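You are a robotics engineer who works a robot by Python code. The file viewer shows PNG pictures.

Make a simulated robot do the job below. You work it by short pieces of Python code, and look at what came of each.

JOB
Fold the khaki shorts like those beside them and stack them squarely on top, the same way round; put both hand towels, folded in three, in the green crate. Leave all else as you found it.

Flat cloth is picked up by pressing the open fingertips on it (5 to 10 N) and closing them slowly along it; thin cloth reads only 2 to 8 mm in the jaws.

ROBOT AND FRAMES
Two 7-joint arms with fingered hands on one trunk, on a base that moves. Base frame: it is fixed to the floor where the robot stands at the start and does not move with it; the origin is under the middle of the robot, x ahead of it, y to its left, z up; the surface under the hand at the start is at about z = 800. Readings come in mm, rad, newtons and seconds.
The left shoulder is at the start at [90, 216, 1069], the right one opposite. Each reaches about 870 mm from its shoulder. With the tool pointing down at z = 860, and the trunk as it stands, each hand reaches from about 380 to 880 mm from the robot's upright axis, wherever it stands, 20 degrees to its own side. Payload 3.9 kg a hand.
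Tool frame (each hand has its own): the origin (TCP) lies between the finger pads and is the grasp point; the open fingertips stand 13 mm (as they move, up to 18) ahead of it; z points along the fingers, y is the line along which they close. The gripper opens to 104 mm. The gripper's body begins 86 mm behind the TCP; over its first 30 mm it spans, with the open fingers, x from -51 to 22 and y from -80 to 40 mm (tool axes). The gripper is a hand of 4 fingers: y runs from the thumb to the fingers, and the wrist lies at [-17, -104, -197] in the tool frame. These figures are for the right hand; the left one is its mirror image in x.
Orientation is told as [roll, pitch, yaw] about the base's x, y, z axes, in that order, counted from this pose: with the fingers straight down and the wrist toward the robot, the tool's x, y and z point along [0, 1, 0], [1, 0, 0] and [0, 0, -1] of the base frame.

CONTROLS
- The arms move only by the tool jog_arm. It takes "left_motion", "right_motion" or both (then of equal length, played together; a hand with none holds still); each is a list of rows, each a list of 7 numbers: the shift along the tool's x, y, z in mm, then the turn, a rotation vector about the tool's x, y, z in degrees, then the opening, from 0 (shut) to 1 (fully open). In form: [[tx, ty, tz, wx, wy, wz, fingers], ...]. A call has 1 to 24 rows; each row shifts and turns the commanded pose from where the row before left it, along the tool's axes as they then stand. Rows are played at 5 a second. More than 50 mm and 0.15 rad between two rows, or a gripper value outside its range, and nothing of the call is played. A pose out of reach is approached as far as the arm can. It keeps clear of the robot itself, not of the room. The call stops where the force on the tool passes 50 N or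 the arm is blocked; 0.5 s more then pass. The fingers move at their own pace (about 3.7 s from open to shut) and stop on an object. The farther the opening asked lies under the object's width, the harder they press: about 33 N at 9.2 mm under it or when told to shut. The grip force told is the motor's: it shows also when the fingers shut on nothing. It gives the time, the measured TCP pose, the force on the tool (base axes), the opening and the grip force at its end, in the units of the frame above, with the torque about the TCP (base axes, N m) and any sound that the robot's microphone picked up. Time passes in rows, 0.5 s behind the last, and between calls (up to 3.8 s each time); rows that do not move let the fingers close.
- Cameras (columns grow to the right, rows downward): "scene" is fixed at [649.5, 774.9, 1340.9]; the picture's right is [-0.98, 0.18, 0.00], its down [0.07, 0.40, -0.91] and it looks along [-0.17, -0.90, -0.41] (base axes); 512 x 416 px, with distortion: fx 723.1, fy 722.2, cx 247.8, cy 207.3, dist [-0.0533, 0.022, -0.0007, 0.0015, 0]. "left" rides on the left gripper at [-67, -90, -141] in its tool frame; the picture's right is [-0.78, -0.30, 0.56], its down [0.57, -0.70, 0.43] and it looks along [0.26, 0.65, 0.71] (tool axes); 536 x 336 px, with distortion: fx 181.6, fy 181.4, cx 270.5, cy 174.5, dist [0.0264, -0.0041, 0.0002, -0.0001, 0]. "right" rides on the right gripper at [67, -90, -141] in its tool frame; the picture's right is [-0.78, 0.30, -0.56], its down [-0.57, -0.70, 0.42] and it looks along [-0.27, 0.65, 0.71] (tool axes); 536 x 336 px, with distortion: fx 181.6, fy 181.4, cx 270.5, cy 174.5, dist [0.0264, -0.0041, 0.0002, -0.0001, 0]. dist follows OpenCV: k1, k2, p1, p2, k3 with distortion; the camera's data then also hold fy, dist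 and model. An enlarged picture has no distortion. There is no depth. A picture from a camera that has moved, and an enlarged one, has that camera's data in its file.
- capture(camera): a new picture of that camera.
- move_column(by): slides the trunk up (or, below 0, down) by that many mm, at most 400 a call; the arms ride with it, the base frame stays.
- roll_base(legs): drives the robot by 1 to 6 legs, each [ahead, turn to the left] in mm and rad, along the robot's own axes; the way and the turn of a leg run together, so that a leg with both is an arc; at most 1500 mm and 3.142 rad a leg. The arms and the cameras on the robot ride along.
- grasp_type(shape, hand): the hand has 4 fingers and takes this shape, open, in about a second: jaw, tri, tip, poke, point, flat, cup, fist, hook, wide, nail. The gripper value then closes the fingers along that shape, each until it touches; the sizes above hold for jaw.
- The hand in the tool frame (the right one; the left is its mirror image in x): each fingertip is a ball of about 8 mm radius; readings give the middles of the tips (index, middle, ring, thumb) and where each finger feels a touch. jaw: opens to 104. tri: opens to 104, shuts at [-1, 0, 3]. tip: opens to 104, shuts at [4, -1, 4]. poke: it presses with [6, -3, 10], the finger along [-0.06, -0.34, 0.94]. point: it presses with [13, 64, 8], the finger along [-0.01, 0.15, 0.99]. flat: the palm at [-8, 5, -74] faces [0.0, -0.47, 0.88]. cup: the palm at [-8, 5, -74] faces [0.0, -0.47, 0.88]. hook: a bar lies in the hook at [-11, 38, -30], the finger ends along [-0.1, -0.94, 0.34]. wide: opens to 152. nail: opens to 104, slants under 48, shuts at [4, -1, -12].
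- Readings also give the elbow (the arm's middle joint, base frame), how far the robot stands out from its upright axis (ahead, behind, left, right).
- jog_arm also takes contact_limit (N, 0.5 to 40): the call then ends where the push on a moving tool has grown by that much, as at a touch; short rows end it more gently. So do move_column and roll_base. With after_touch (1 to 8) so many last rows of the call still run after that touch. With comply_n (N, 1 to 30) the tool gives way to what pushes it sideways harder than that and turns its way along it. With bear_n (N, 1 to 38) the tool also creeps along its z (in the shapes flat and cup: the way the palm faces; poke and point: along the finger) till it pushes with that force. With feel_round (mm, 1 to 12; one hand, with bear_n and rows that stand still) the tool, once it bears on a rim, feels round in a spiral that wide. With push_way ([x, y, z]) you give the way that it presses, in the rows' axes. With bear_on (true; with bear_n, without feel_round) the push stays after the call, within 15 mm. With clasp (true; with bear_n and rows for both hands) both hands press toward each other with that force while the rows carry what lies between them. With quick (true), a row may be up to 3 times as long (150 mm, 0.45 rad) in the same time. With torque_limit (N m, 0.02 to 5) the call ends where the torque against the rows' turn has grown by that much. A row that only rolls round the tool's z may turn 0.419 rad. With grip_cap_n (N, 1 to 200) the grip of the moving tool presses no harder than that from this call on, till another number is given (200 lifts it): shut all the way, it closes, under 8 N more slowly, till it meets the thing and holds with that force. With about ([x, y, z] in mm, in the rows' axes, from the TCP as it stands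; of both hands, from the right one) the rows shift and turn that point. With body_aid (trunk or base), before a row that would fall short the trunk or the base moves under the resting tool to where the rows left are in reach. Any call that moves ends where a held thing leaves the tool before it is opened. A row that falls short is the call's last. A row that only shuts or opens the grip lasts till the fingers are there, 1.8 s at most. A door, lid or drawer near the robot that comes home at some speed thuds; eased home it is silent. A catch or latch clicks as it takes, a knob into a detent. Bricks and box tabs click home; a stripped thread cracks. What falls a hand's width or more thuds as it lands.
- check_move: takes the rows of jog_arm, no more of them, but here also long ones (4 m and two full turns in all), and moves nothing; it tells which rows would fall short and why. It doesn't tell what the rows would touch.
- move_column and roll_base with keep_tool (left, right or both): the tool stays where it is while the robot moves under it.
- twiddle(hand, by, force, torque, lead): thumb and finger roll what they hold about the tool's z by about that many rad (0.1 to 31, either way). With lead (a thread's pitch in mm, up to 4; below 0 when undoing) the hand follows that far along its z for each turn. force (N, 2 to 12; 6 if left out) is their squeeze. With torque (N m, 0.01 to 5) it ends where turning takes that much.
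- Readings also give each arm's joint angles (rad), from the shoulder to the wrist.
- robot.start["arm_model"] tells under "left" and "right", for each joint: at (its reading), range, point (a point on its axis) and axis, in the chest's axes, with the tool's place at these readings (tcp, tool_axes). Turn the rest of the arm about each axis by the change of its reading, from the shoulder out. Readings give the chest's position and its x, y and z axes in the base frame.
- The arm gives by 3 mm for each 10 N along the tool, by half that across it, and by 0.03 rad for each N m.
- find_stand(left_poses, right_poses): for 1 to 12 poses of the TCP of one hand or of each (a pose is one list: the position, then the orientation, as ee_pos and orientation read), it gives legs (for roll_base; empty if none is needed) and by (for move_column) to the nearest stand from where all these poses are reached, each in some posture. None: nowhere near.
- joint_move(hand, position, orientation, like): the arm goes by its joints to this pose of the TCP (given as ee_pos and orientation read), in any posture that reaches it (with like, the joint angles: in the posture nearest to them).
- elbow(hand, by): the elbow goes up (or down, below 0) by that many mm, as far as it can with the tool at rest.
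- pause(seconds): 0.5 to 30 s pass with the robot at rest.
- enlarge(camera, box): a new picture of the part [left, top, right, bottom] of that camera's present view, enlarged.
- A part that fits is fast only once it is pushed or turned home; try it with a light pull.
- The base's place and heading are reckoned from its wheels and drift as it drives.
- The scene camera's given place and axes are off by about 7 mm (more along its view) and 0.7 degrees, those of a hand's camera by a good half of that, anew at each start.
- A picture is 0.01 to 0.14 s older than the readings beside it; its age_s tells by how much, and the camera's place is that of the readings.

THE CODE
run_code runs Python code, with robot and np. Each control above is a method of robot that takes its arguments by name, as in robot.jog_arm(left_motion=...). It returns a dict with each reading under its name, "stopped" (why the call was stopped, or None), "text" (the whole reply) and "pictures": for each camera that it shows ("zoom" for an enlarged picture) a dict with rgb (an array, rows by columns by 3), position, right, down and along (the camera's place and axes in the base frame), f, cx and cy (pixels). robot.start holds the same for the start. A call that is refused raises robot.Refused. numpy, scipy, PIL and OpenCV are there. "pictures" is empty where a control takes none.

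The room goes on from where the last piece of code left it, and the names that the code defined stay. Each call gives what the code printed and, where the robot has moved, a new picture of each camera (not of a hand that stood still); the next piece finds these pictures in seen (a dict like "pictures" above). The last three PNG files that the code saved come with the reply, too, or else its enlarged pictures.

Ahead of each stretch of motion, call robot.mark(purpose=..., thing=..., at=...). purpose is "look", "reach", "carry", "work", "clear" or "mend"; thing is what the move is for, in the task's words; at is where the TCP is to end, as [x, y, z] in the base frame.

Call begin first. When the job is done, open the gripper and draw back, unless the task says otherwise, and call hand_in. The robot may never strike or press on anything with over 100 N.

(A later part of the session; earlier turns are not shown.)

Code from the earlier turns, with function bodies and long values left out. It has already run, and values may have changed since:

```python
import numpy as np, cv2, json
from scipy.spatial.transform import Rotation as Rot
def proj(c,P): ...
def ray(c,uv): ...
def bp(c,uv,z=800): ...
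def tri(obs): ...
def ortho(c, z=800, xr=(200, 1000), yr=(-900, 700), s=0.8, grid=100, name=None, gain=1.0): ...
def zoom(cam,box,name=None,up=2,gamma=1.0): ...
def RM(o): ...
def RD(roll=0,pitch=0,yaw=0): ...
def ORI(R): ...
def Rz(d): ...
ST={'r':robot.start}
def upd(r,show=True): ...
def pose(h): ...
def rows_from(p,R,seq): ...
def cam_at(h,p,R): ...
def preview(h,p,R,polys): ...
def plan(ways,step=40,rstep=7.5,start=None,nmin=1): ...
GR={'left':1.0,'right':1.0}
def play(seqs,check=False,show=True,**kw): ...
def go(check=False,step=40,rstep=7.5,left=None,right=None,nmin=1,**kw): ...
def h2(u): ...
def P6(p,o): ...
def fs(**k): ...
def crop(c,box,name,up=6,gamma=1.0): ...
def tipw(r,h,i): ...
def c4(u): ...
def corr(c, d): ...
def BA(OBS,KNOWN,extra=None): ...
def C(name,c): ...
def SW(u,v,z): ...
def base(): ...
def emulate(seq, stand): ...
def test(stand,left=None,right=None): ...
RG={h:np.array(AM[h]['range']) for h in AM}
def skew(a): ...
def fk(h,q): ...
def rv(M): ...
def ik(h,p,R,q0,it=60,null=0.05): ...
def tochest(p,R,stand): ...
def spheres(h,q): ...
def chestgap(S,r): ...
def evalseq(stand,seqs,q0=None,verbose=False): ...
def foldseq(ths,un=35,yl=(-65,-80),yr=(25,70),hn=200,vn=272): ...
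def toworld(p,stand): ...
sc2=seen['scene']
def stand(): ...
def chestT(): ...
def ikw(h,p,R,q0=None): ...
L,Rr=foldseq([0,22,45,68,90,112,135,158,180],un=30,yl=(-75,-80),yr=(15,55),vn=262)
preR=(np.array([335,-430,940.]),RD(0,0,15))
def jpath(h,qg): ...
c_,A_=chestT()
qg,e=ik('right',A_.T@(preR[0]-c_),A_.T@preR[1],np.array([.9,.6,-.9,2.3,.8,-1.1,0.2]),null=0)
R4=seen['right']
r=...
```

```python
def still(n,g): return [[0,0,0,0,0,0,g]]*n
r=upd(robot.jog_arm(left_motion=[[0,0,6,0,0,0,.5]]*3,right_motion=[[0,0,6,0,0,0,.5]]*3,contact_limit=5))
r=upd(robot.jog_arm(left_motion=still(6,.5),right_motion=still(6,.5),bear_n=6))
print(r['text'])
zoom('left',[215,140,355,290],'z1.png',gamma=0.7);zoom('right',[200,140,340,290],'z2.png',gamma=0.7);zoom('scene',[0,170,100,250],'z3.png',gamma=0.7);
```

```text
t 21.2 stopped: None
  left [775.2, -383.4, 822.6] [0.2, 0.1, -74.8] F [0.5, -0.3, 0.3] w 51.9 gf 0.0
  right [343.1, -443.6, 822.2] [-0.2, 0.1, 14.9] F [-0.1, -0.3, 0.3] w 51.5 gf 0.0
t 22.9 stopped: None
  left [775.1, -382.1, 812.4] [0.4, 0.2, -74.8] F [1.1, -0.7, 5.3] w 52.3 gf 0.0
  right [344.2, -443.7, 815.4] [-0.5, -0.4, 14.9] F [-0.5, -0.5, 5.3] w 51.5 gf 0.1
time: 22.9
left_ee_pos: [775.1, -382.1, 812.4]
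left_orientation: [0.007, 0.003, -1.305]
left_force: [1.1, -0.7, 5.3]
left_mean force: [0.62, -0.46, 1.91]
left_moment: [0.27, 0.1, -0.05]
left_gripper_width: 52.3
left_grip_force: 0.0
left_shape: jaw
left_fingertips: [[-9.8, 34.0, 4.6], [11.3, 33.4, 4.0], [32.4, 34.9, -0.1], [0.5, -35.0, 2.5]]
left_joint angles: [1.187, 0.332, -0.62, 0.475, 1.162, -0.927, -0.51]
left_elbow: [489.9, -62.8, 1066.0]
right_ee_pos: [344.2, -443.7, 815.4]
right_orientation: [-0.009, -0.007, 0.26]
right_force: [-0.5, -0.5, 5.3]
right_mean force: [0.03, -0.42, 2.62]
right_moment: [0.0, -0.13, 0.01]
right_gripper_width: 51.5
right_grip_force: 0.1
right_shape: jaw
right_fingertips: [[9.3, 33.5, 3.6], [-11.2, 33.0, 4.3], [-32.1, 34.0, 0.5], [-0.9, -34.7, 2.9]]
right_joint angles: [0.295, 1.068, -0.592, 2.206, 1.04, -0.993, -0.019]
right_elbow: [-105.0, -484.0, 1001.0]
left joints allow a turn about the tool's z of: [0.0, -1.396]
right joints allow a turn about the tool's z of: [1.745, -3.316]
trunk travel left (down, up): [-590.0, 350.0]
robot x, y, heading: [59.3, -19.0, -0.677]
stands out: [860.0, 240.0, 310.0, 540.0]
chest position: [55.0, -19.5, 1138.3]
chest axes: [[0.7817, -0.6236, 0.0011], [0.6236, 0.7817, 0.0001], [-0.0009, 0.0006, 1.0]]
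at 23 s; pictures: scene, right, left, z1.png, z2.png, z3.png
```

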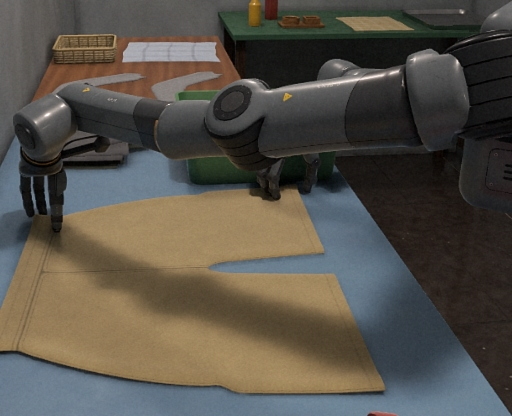

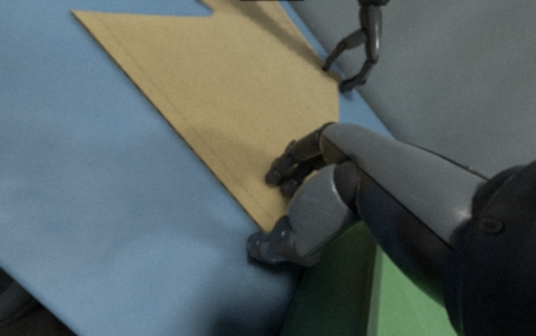

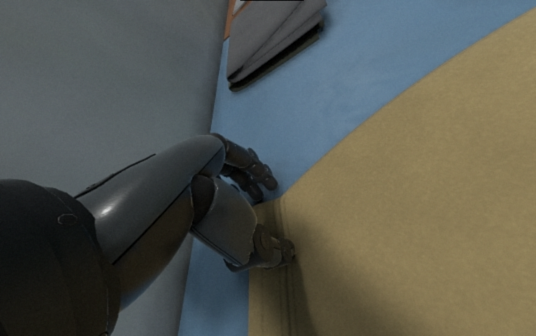

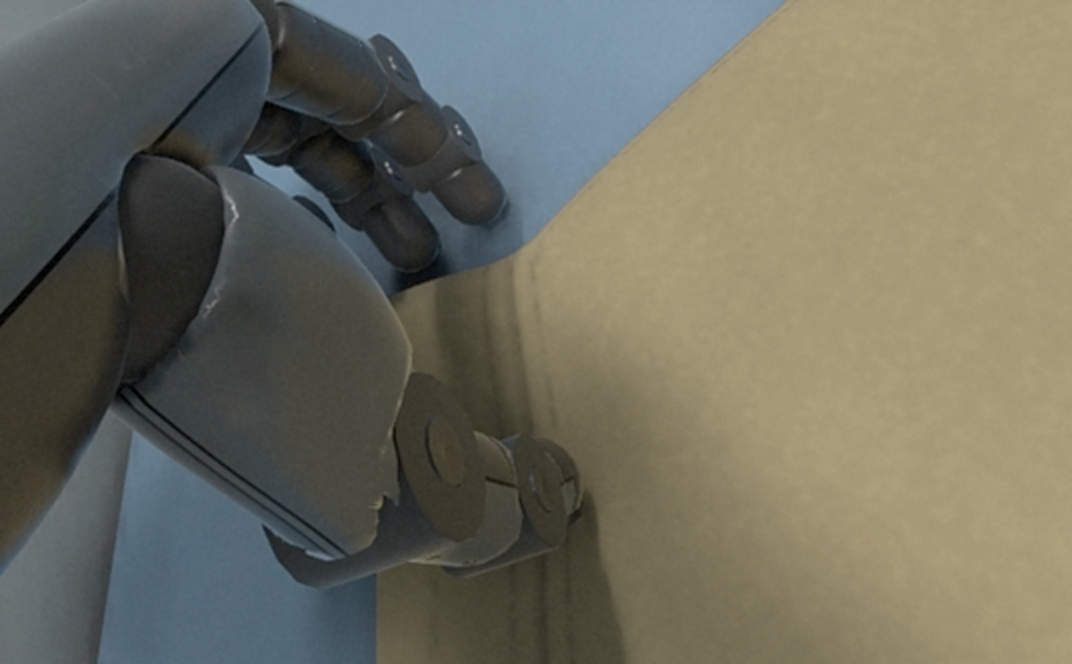

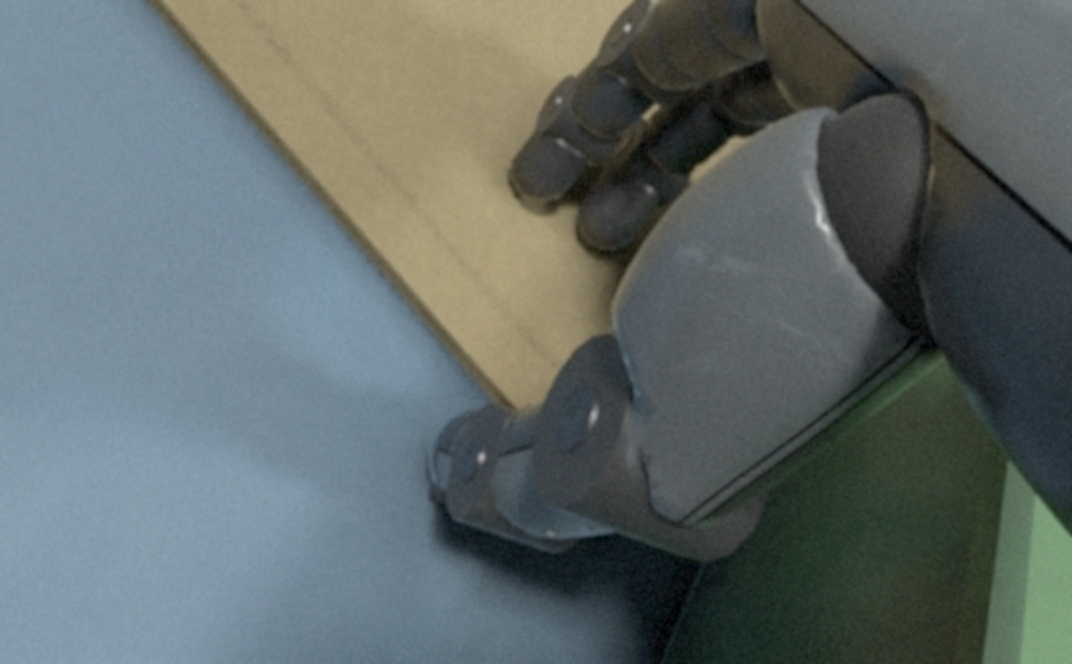

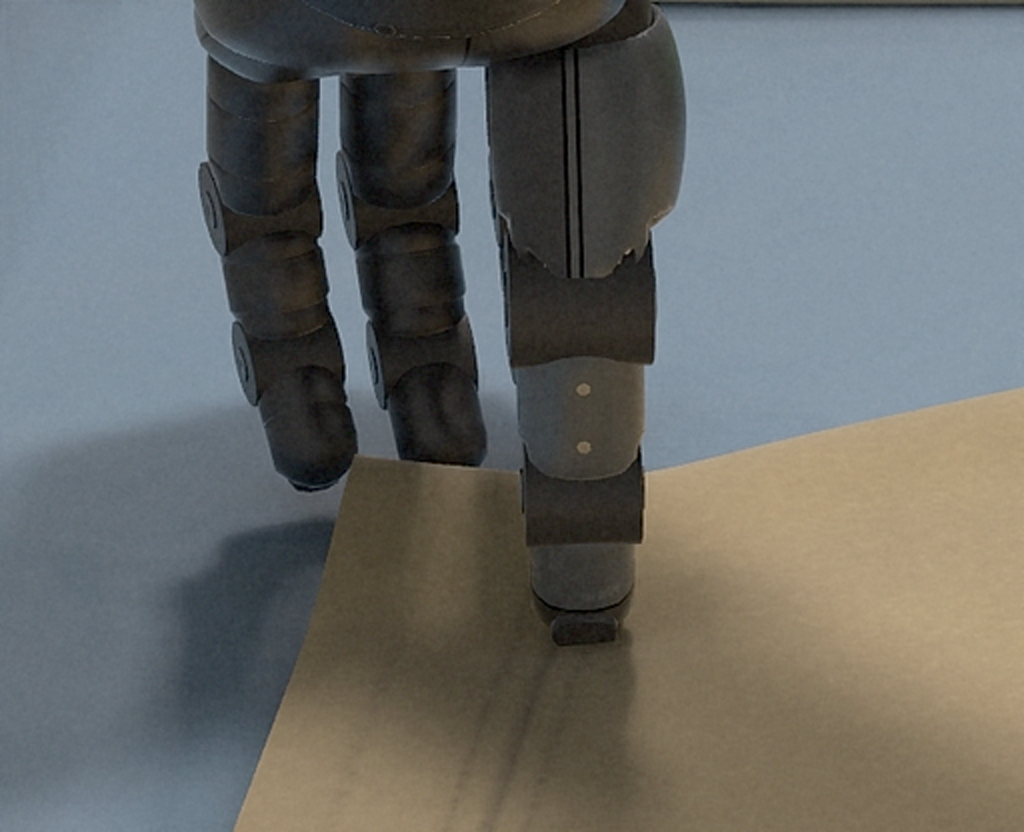

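```python
robot.mark(purpose='work',thing='pinch up the right side of the khaki shorts',at=[769,-358,812])
gs=np.linspace(.5,0,11)[1:]
Lrows=[[0,0,0,1.5,0,0,.5]]*2+still(1,.5)+[[0,-2.0,0,0,0,0,float(g)] for g in gs]+still(3,0)
Rrows=[[0,0,0,-2,0,0,.5]]*2+still(1,.5)+[[0,2.0,0,0,0,0,float(g)] for g in gs]+still(3,0)
r=upd(robot.jog_arm(left_motion=Lrows,right_motion=Rrows,bear_n=6));GR.update(left=0,right=0)
print(r['text'])
zoom('left',[215,140,355,290],'z1.png',gamma=0.7);zoom('right',[200,140,340,290],'z2.png',gamma=0.7);zoom('scene',[0,170,100,250],'z3.png',gamma=0.7);
```

```text
t 23.6 stopped: None
  left [774.7, -382.1, 812.7] [0.3, 1.0, -74.9] F [1.4, -0.8, 5.0] w 53.0 gf 0.1
  right [343.9, -443.5, 815.2] [-0.2, -2.1, 14.8] F [-0.7, -0.6, 4.9] w 51.5 gf 0.0
time: 23.6
left_ee_pos: [774.7, -382.1, 812.7]
left_orientation: [0.005, 0.017, -1.307]
left_force: [1.4, -0.8, 5.0]
left_moment: [0.23, 0.11, -0.07]
left_gripper_width: 53.0
left_grip_force: 0.1
left_shape: jaw
left_fingertips: [[-9.8, 34.0, 4.6], [11.3, 33.4, 4.0], [32.4, 34.9, -0.1], [0.7, -34.9, 2.9]]
left_joint angles: [1.243, 0.3, -0.641, 0.365, 1.21, -0.92, -0.559]
left_elbow: [485.1, -77.2, 1079.3]
left hand out of reach, approached as far as the arm can: row 1 (row 1: the arm is stretched; short by 0.0 mm and 0.017 rad)
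right_ee_pos: [343.9, -443.5, 815.2]
right_orientation: [-0.003, -0.037, 0.258]
right_force: [-0.7, -0.6, 4.9]
right_moment: [-0.07, 0.03, -0.01]
right_gripper_width: 51.5
right_grip_force: 0.0
right_shape: jaw
right_fingertips: [[9.3, 33.5, 3.6], [-11.4, 33.3, 3.8], [-32.1, 34.0, 0.5], [-0.9, -34.7, 2.9]]
right_touch: [-, -, -, [3.9, -38.8, 11.7]]
right_joint angles: [0.269, 1.073, -0.574, 2.211, 1.051, -0.958, -0.033]
right_elbow: [-110.8, -482.0, 1001.0]
left joints allow a turn about the tool's z of: [0.0, 0.0]
right joints allow a turn about the tool's z of: [2.094, -3.316]
trunk travel left (down, up): [-590.0, 350.0]
robot x, y, heading: [59.3, -19.0, -0.677]
stands out: [860.0, 240.0, 300.0, 540.0]
chest position: [55.3, -19.4, 1138.2]
chest axes: [[0.7818, -0.6236, 0.0009], [0.6236, 0.7818, -0.0001], [-0.0006, 0.0006, 1.0]]
at 24 s; pictures: scene, z1.png, z2.png, z3.png
```

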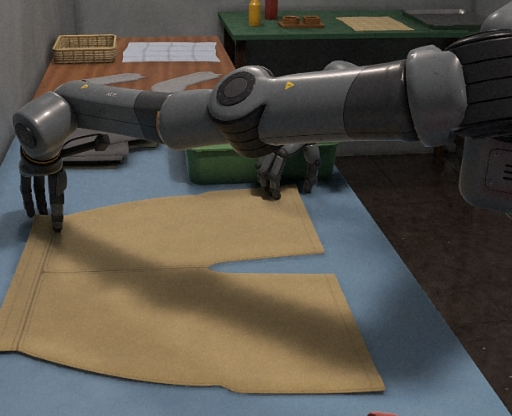

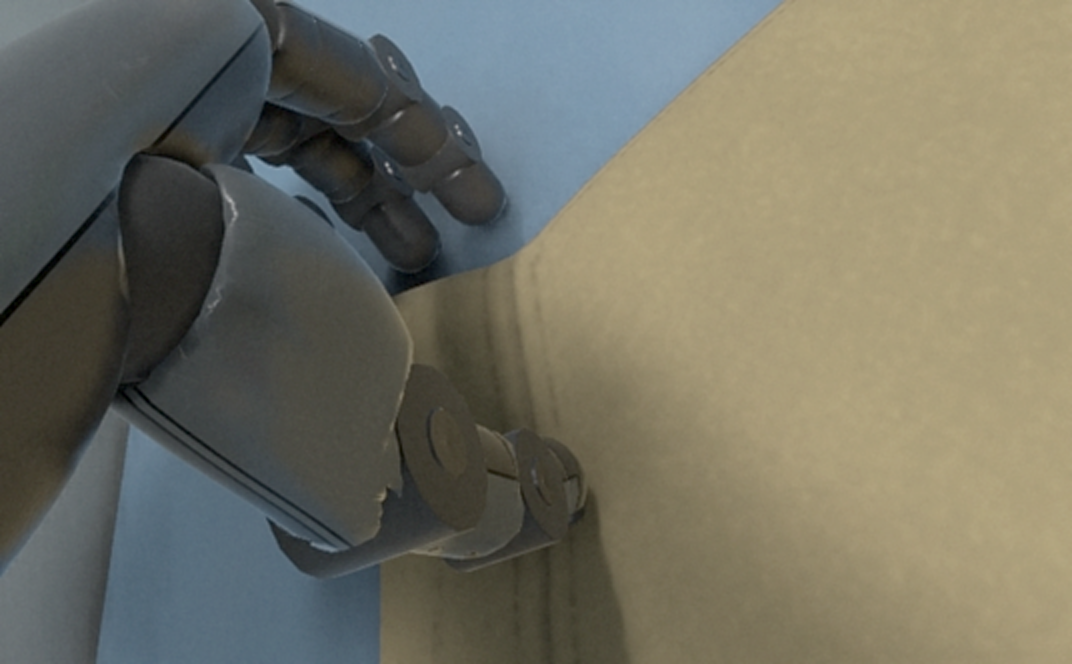

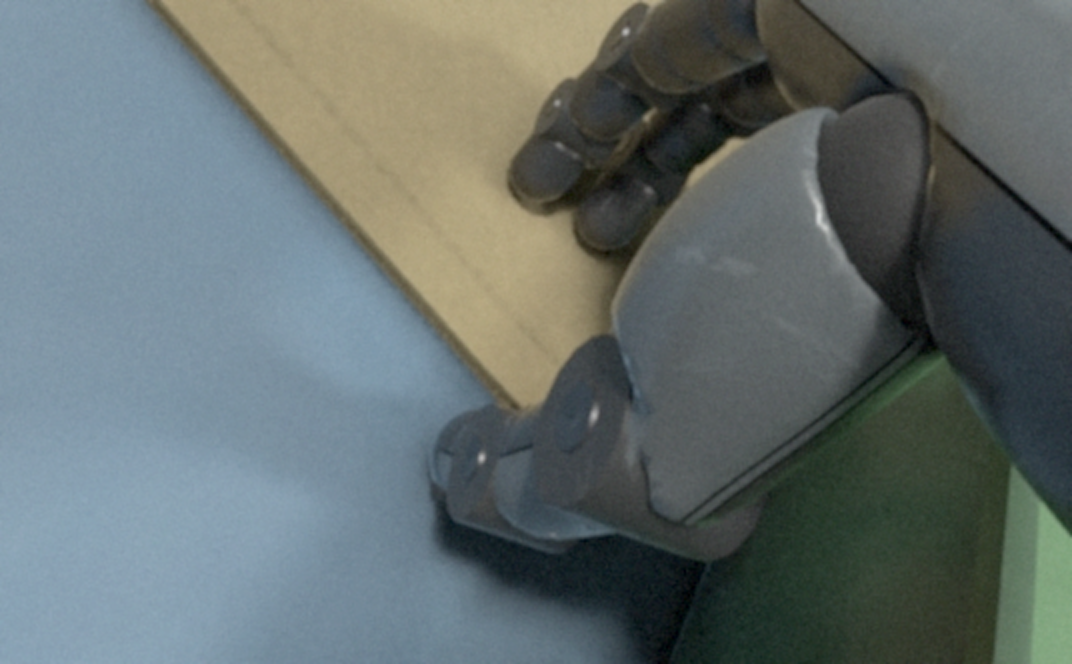

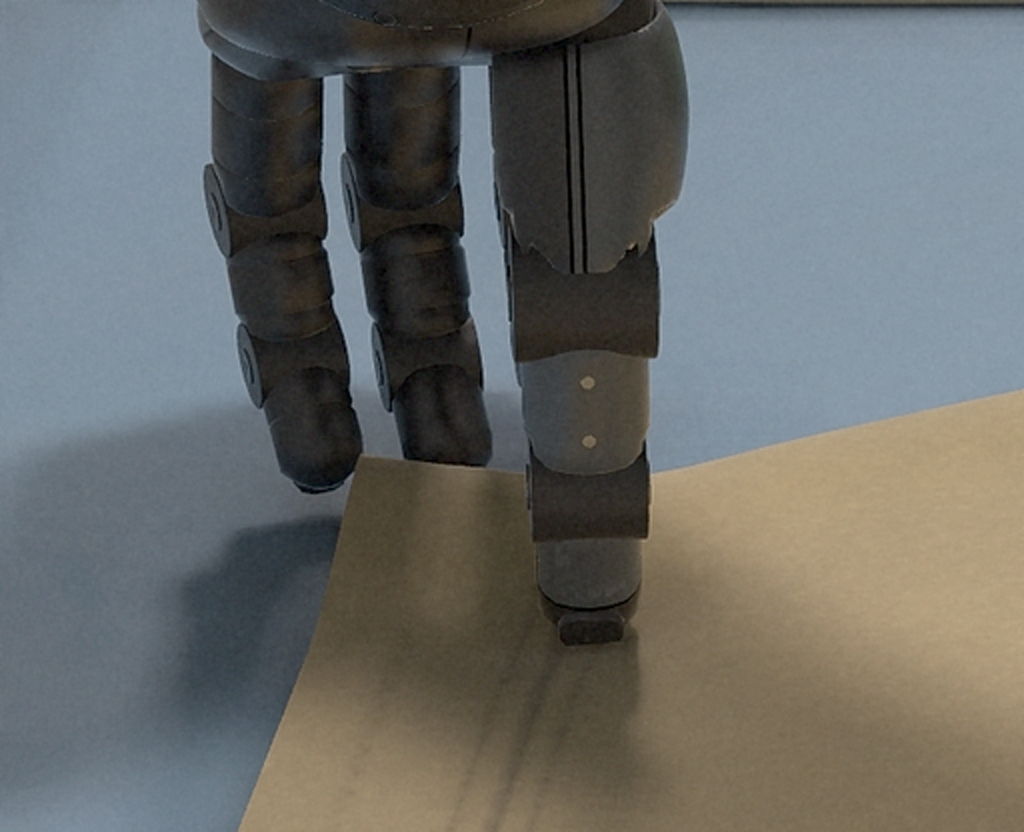

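```python
Lrows=[[0,-2.0,0,0,0,0,float(g)] for g in gs]+still(3,0)
Rrows=[[0,2.0,0,0,0,0,float(g)] for g in gs]+still(3,0)
r=upd(robot.jog_arm(left_motion=Lrows,right_motion=Rrows,bear_n=6));GR.update(left=0,right=0)
print(r['text'])
zoom('left',[215,140,355,290],'z1.png',gamma=0.7);zoom('right',[200,140,340,290],'z2.png',gamma=0.7);zoom('scene',[0,170,100,250],'z3.png',gamma=0.7);
```

```text
t 26.7 stopped: None
  left [769.1, -364.7, 811.7] [0.2, 0.4, -74.9] F [-0.2, -2.4, 6.8] w 5.9 gf 32.8
  right [362.6, -437.9, 814.9] [-0.4, -2.3, 14.9] F [-0.1, 0.2, 6.4] w 5.1 gf 33.2
time: 26.7
left_ee_pos: [769.1, -364.7, 811.7]
left_orientation: [0.003, 0.007, -1.307]
left_force: [-0.2, -2.4, 6.8]
left_mean force: [-0.13, -2.59, 6.79]
left_moment: [-0.04, 0.06, -0.03]
left_gripper_width: 5.9
left_grip_force: 32.8
left_shape: jaw
left_fingertips: [[-7.9, 12.8, 4.1], [10.8, 11.9, 2.9], [29.7, 5.1, 1.1], [-0.2, 0.6, -0.9]]
left_touch: [[-11.7, 13.6, 12.8], -, -, -]
left_joint angles: [1.044, 0.426, -0.59, 0.756, 1.079, -0.986, -0.391]
left_elbow: [500.9, -23.1, 1035.9]
right_ee_pos: [362.6, -437.9, 814.9]
right_orientation: [-0.007, -0.04, 0.26]
right_force: [-0.1, 0.2, 6.4]
right_mean force: [-0.74, 0.13, 6.95]
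right_moment: [-0.09, -0.01, 0.01]
right_gripper_width: 5.1
right_grip_force: 33.2
right_shape: jaw
right_fingertips: [[7.1, 8.1, 2.9], [-10.7, 11.5, 4.1], [-29.8, 4.9, 1.1], [0.9, -3.6, 0.1]]
right_joint angles: [0.323, 1.018, -0.616, 2.173, 1.012, -0.977, -0.014]
right_elbow: [-91.8, -482.1, 991.0]
left joints allow a turn about the tool's z of: [0.175, -1.571]
right joints allow a turn about the tool's z of: [2.094, -3.316]
trunk travel left (down, up): [-591.0, 349.0]
robot x, y, heading: [59.3, -19.0, -0.677]
stands out: [830.0, 240.0, 350.0, 530.0]
chest position: [54.5, -19.5, 1138.2]
chest axes: [[0.7818, -0.6235, 0.0015], [0.6235, 0.7818, 0.0005], [-0.0014, 0.0006, 1.0]]
at 27 s; pictures: scene, right, left, z1.png, z2.png, z3.png
```

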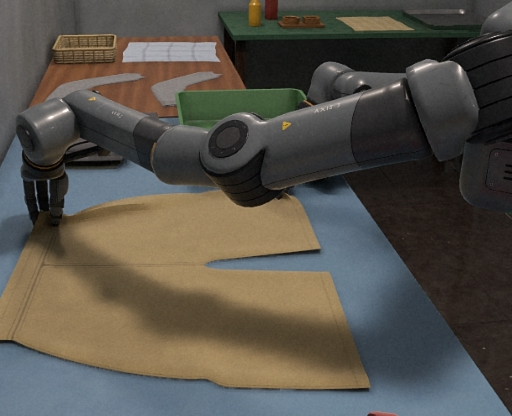

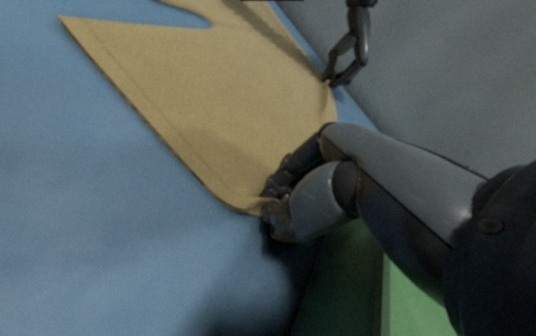

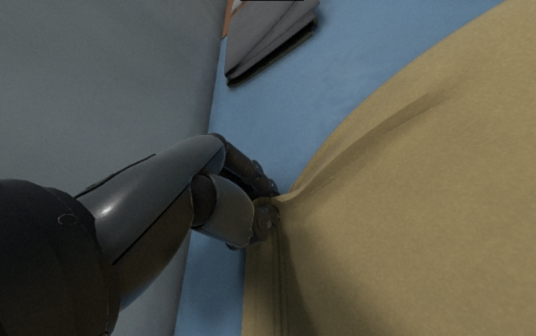

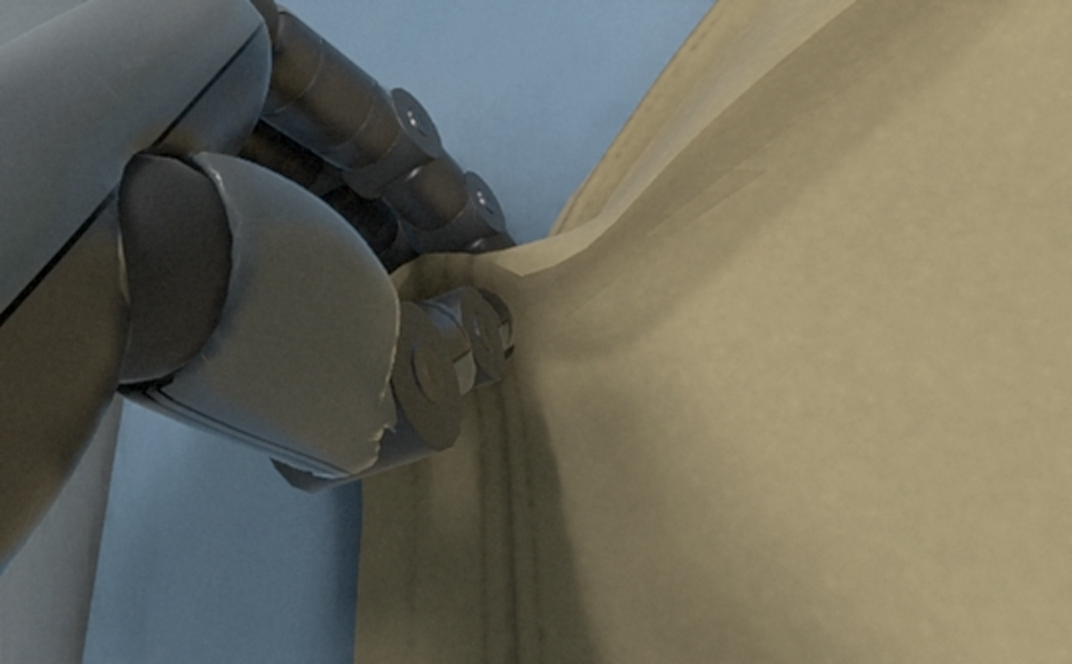

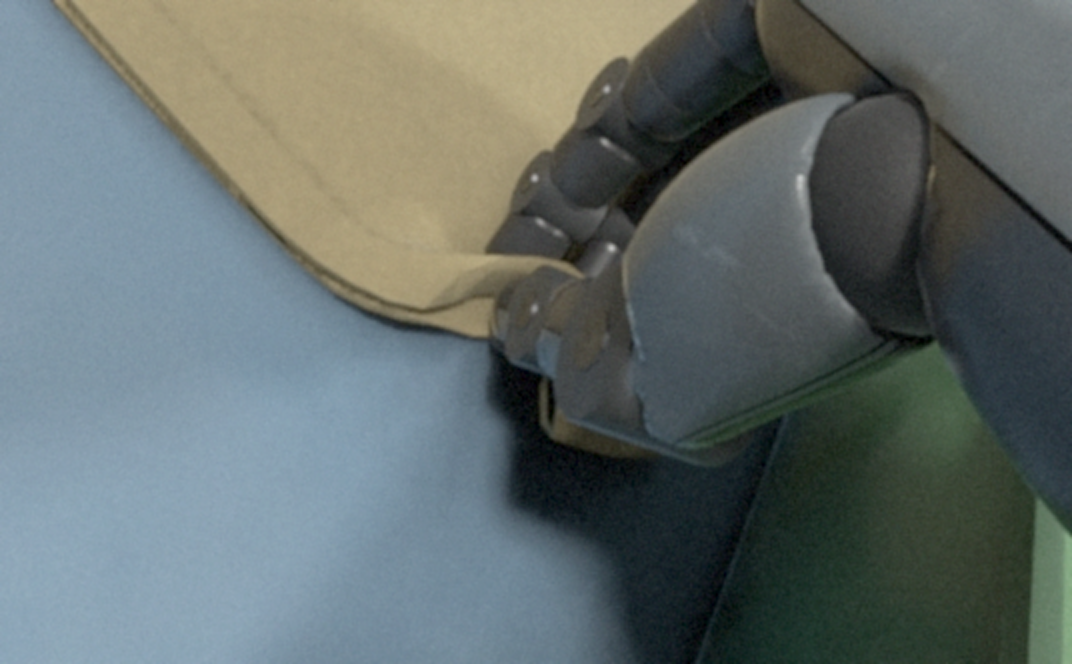

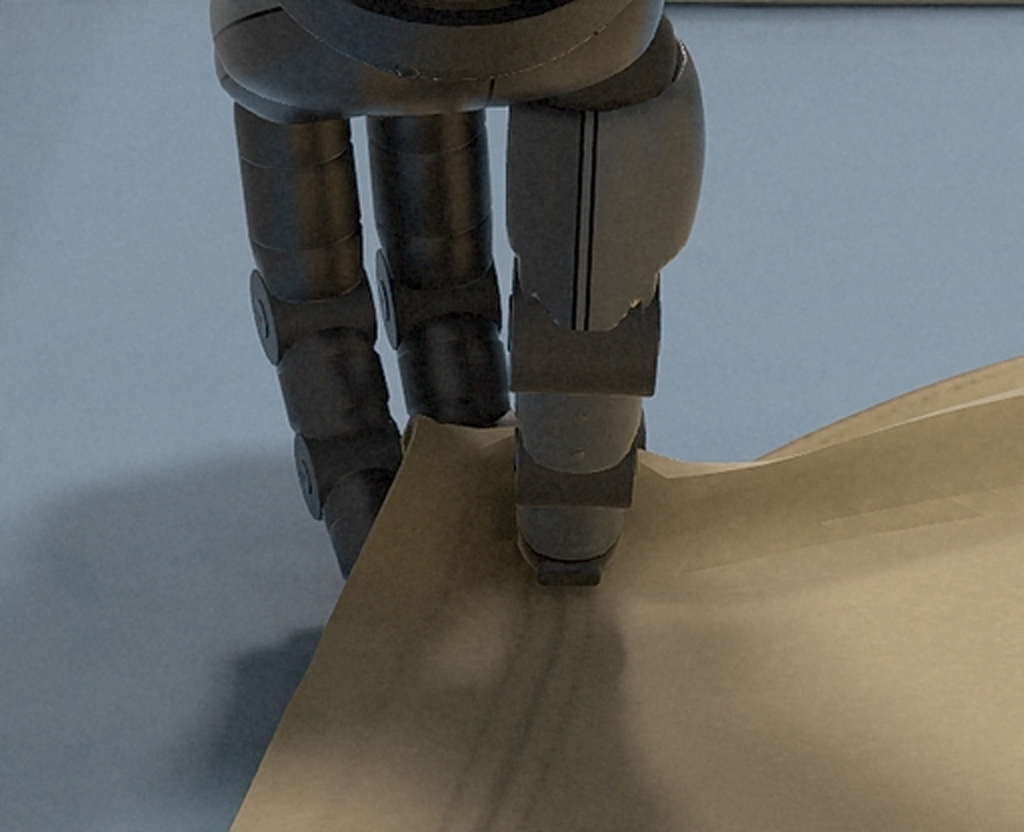

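```python
scn=seen['scene']
ortho(C('scene',scn),z=807,xr=(250,900),yr=(-550,220),s=1.3,grid=50,name='o1.png')
print(bp(C('scene',scn),[(205,262),(43,264),(369,387),(17,342),(319,250),(329,272)],807))
print(bp(C('scene',sc2),[(208,266),(44,271),(384,389),(19,350),(325,253),(335,275)],807))
```

```text
[[ 529.5 -206.7  807. ]
 [ 776.2 -241.5  807. ]
 [ 379.   127.1  807. ]
 [ 793.7  -35.   807. ]
 [ 345.4 -215.6  807. ]
 [ 349.4 -144.1  807. ]]
[[ 526.6 -193.3  807. ]
 [ 773.  -218.8  807. ]
 [ 363.   133.7  807. ]
 [ 789.4  -16.7  807. ]
 [ 338.7 -204.1  807. ]
 [ 343.1 -133.8  807. ]]
at 27 s; pictures: o1.png
```

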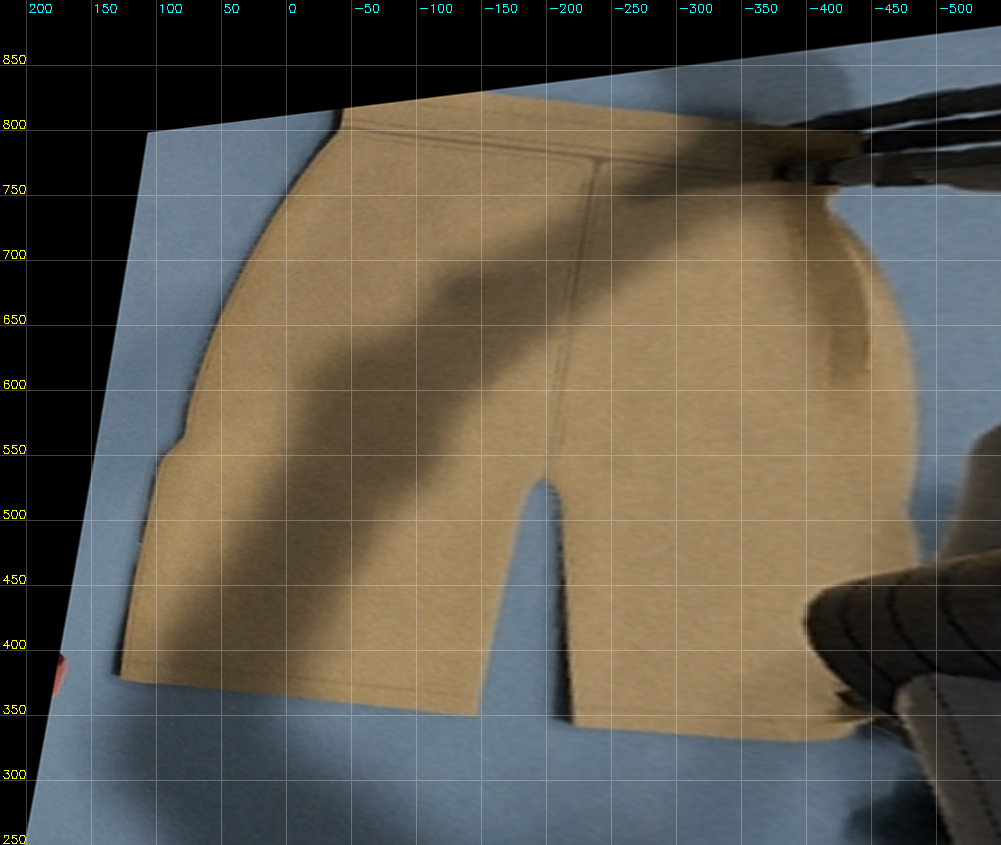

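```python
SO=np.array([347,-186,0.]);SA=-6.3
def tilt(R,deg): return R@Rot.from_euler('x',deg,degrees=True).as_matrix()
def arc(ths):
    L=[];Rr=[]
    for t in ths:
        a=np.radians(t);f=t/180
        L.append((SW(440,-133*np.cos(a),812+18*f+112*np.sin(a)),tilt(RD(0,0,-75-15*f),-32*max(0,(t-40)/140)),0))
        Rr.append((SW(46,-245*np.cos(a),815+20*f+195*np.sin(a)),RD(0,0,15+45*f),0))
    return L,Rr
L,Rr=arc(range(15,181,15))
go(left=L,right=Rr,check=True,step=28)
L,Rr=arc(range(15,91,15))
robot.mark(purpose='work',thing='fold the khaki shorts leg on leg',at=np.round(L[-1][0]).tolist())
r=go(left=L,right=Rr,step=26)
print(r['right_joint angles'],r['left_joint angles'])
```

```text
25 rows; every row is in reach
left fingertips at the last pose, as now bent (base frame): [[791.0, -112.0, 831.0], [810.0, -112.0, 831.0], [829.0, -104.0, 830.0], [799.0, -99.0, 829.0]]
right fingertips at the last pose, as now bent (base frame): [[417.0, 62.0, 830.0], [434.0, 56.0, 828.0], [448.0, 41.0, 831.0], [416.0, 49.0, 832.0]]
t 30.1 stopped: None
  left [785.4, -234.1, 929.0] [0.0, -10.8, -82.4] F [-0.3, -0.7, -0.2] w 5.9 gf 33.3
  right [393.4, -192.5, 1016.7] [0.4, -0.2, 37.5] F [0.0, -0.1, -0.6] w 1.2 gf 33.3
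[1.014, 0.679, -0.773, 2.395, 1.251, -1.426, 0.396] [0.712, 0.806, -0.234, 1.389, 1.316, -1.213, -0.51]
at 30 s; pictures: scene, right, left
```

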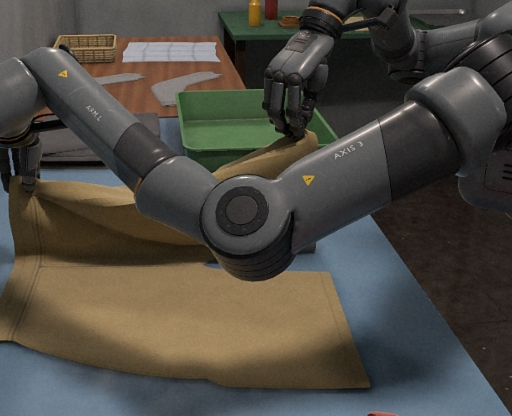

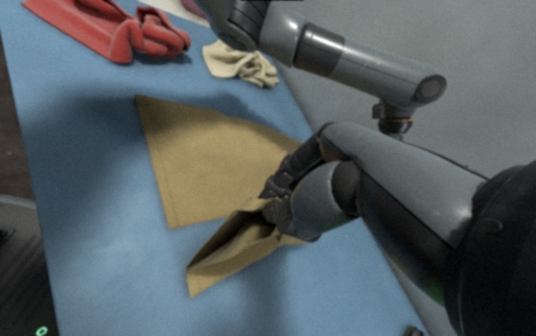

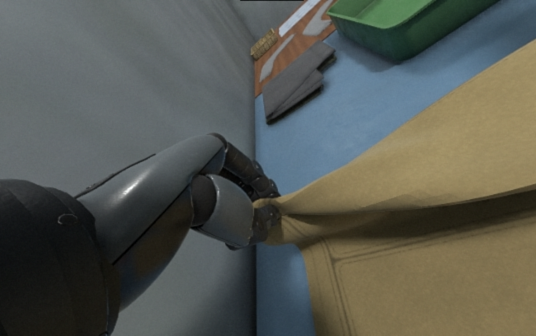

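```python
R5=seen['right']
ztw=zoom('right',[0,0,300,110],'z1.png',gamma=0.8)
print(ST['r']['left_elbow'],ST['r']['right_elbow'])
L,Rr=arc(range(105,181,15))
def ik(h,p,R,q0,it=80,null=0.05):
    q=np.array(q0,float);rg=RG[h];mid=rg.mean(1);half=(rg[:,1]-rg[:,0])/2
    for k in range(it):
        P,Q,pts,axs=fk(h,q)
        e=np.r_[(p-P)/300,rv(R@Q.T)]
        if np.linalg.norm(e)<2e-3 and k>12:break
        J=np.vstack([np.cross(axs,P-pts).T/300,axs.T]);free=np.ones(7,bool)
        g=-null*((q-mid)/half)**5*4*(k<it-25)
        for _ in range(3):
            Jf=J*free;A=Jf.T@np.linalg.inv(Jf@Jf.T+0.002*np.eye(6))
            dq=A@e+(g*free-A@(Jf@g))
            v=((q<rg[:,0]+.04)&(dq<0))|((q>rg[:,1]-.04)&(dq>0))
            if not (v&free).any():break
            free&=~v
        dq*=min(1,0.2/max(abs(dq).max(),1e-9));q=np.clip(q+dq,rg[:,0]+.02,rg[:,1]-.02)
    return q,np.linalg.norm(e[:3])*300+np.degrees(np.linalg.norm(e[3:]))*3
def predict(h,seq,q=None):
    c,A=chestT();q=np.array(ST['r'][h+'_joint angles']) if q is None else q
    for p,R,g in seq:
        q,e=ik(h,A.T@(np.asarray(p)-c),A.T@R,q);P,Q,pts,_=fk(h,q)
        print(h,np.round(p),'err',round(e),'elbow',np.round(c+A@pts[3]),'wrist',np.round(c+A@pts[5]),q.round(1))
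predict('left',L);predict('right',Rr)
ortho(C('right',R5),z=825,xr=(150,950),yr=(50,550),s=1.2,grid=50,name='o1.png',gain=1.2)
```

```text
[518.8, 124.2, 1015.0] [102.8, -494.8, 1051.1]
left [ 788. -200.  931.] err 0 elbow [ 512.  155. 1011.] wrist [ 788.  -48. 1094.] [ 0.6  0.9 -0.2  1.4  1.4 -1.2 -0.6]
left [ 792. -168.  921.] err 0 elbow [ 502.  178. 1004.] wrist [ 794.   -7. 1075.] [ 0.5  0.9 -0.1  1.4  1.5 -1.2 -0.7]
left [ 795. -141.  905.] err 0 elbow [492. 191. 994.] wrist [ 800.   30. 1049.] [ 0.4  0.9  0.   1.4  1.6 -1.2 -0.8]
left [ 797. -120.  883.] err 0 elbow [482. 195. 982.] wrist [ 806.   59. 1017.] [ 0.4  0.9  0.1  1.4  1.7 -1.2 -1. ]
left [ 798. -107.  857.] err 0 elbow [476. 189. 970.] wrist [811.  79. 980.] [ 0.4  0.8  0.1  1.3  1.7 -1.3 -1.1]
left [ 799. -102.  830.] err 0 elbow [474. 175. 962.] wrist [816.  91. 941.] [ 0.4  0.7  0.2  1.1  1.7 -1.3 -1.3]
right [ 400. -128. 1015.] err 0 elbow [ 148. -482. 1085.] wrist [ 332. -210. 1212.] [ 1.2  0.6 -1.   2.4  1.2 -1.3  0.5]
right [406. -69. 997.] err 0 elbow [ 186. -456. 1102.] wrist [ 344. -155. 1194.] [ 1.3  0.5 -1.1  2.3  1.2 -1.2  0.6]
right [412. -19. 968.] err 0 elbow [ 215. -426. 1106.] wrist [ 356. -109. 1164.] [ 1.4  0.3 -1.2  2.2  1.1 -1.1  0.6]
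right [416.  20. 929.] err 0 elbow [ 233. -398. 1100.] wrist [ 366.  -73. 1126.] [ 1.4  0.2 -1.3  2.1  1.  -1.   0.6]
right [419.  44. 884.] err 0 elbow [ 241. -378. 1084.] wrist [ 375.  -52. 1080.] [ 1.4  0.1 -1.5  2.   1.  -1.   0.6]
right [420.  52. 835.] err 0 elbow [ 239. -366. 1062.] wrist [ 382.  -46. 1032.] [ 1.3  0.1 -1.5  1.9  0.9 -0.9  0.5]
at 31 s; pictures: z1.png, o1.png
```

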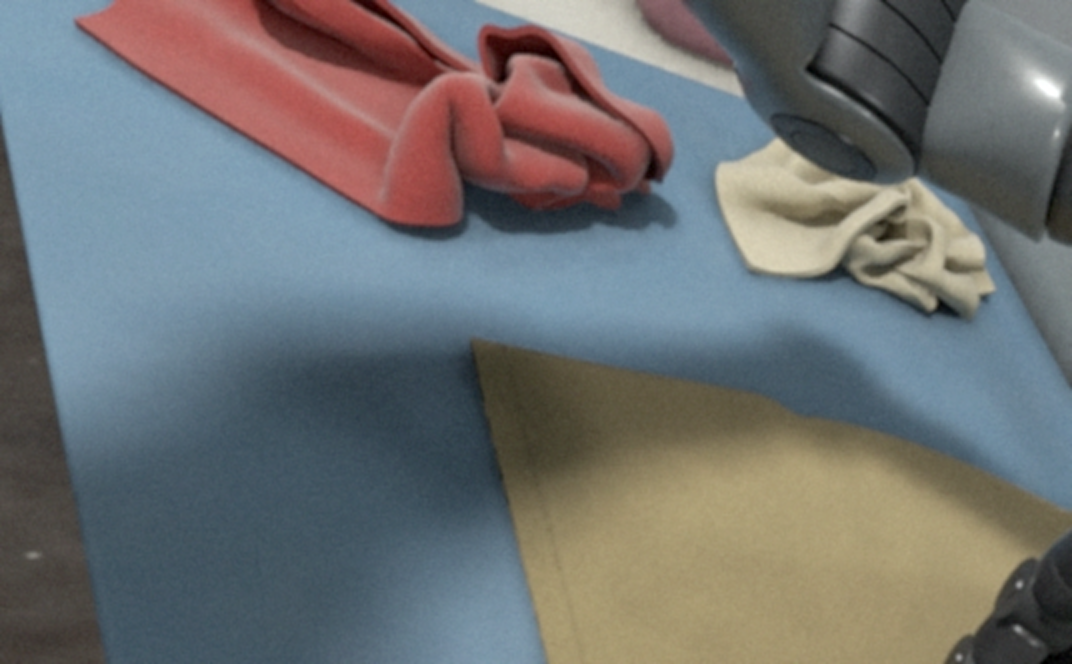

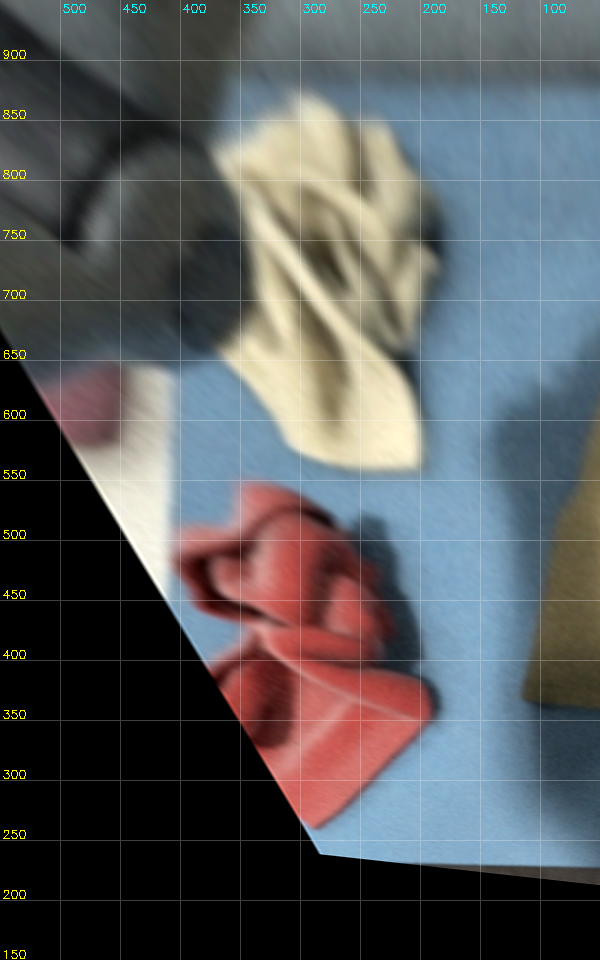

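```python
L,Rr=arc([105,120,135,150,167])
robot.mark(purpose='work',thing='fold the khaki shorts leg on leg',at=np.round(L[-1][0]).tolist())
r=go(left=L,right=Rr,step=26)
print(r['right_elbow'],r['left_elbow'])
zoom('left',[200,130,400,330],'z1.png',gamma=0.7);zoom('right',[120,100,360,300],'z2.png',gamma=0.7);
```

```text
t 34.3 stopped: None
  left [797.9, -105.0, 853.6] [-0.2, -29.2, -89.0] F [0.1, -0.8, -0.3] w 5.9 gf 32.9
  right [417.7, 46.9, 876.4] [-0.2, 0.3, 56.7] F [0.5, -0.4, 0.0] w 1.2 gf 32.8
[222.0, -360.9, 1022.2] [475.9, 189.9, 971.0]
at 35 s; pictures: scene, right, left, z1.png, z2.png
```

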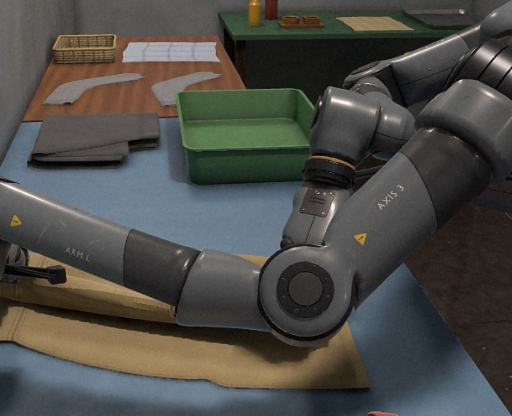

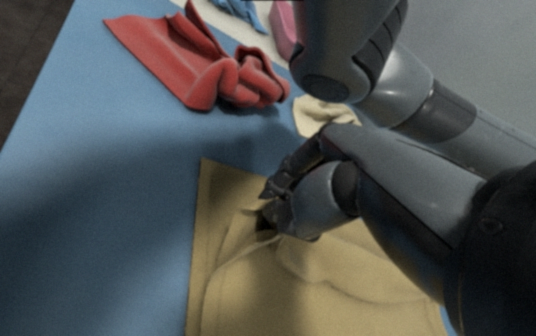

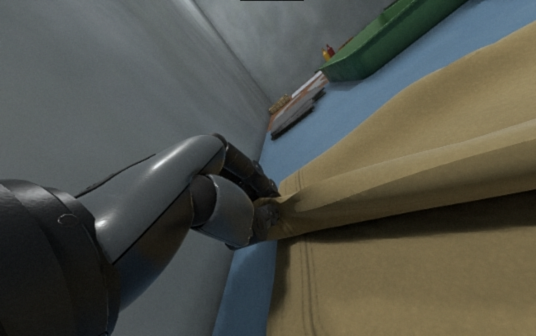

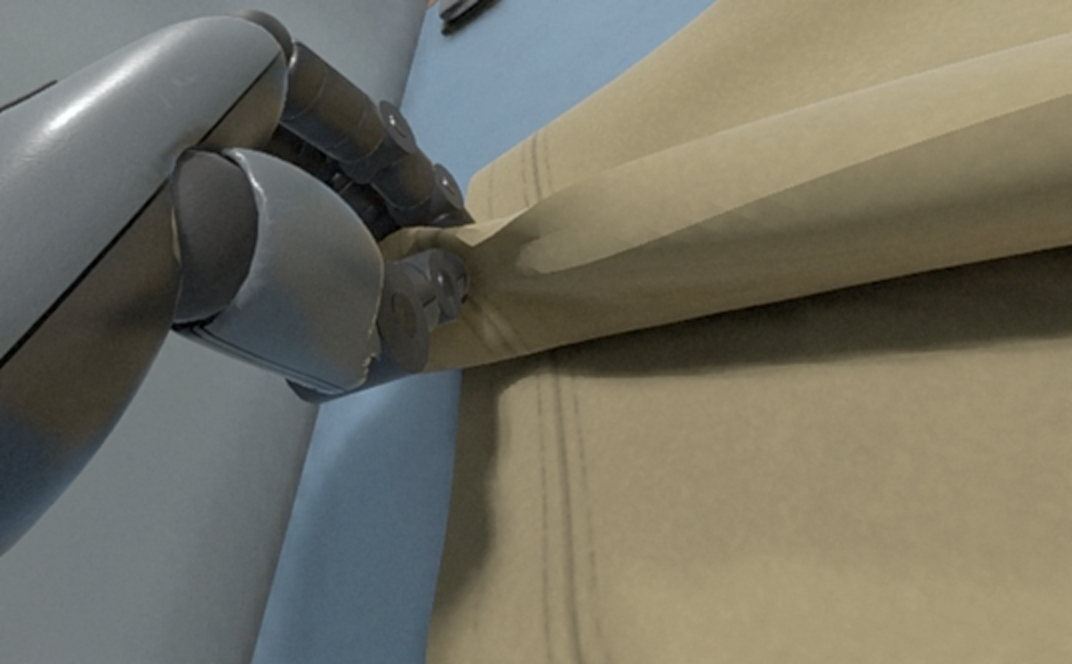

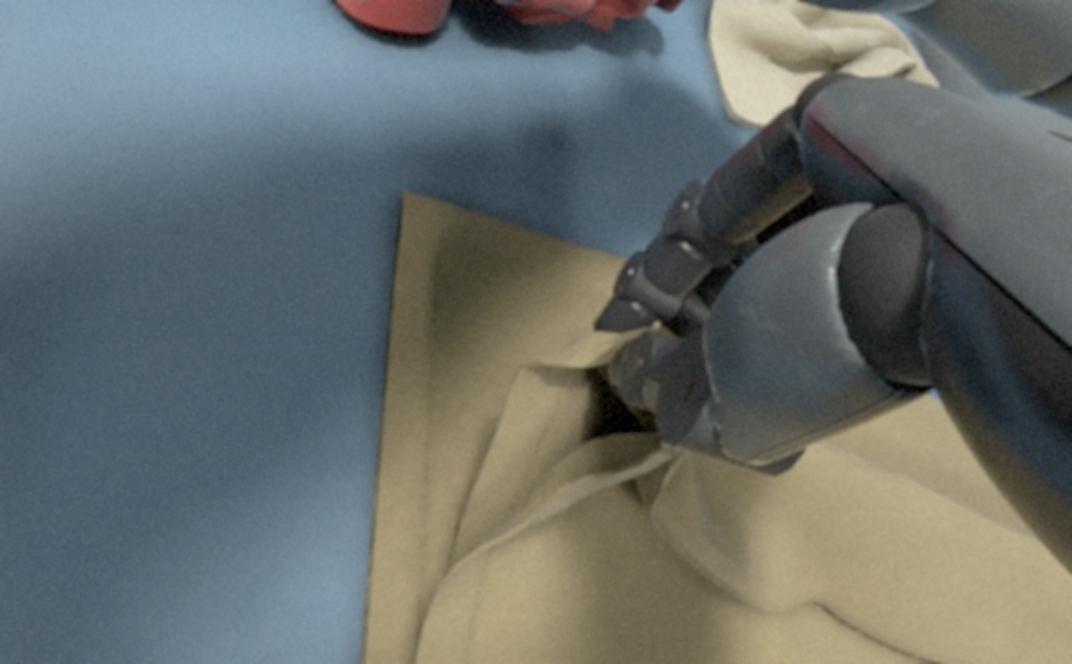

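```python
R6=seen['right'];L3=seen['left']
zoom('scene',[0,235,190,390],'z1.png',gamma=0.7);zoom('right',[160,170,536,336],'z2.png',gamma=0.7);zoom('right',[90,0,390,140],'z3.png',gamma=0.8);
```

```text
at 35 s; pictures: z1.png, z2.png, z3.png
```

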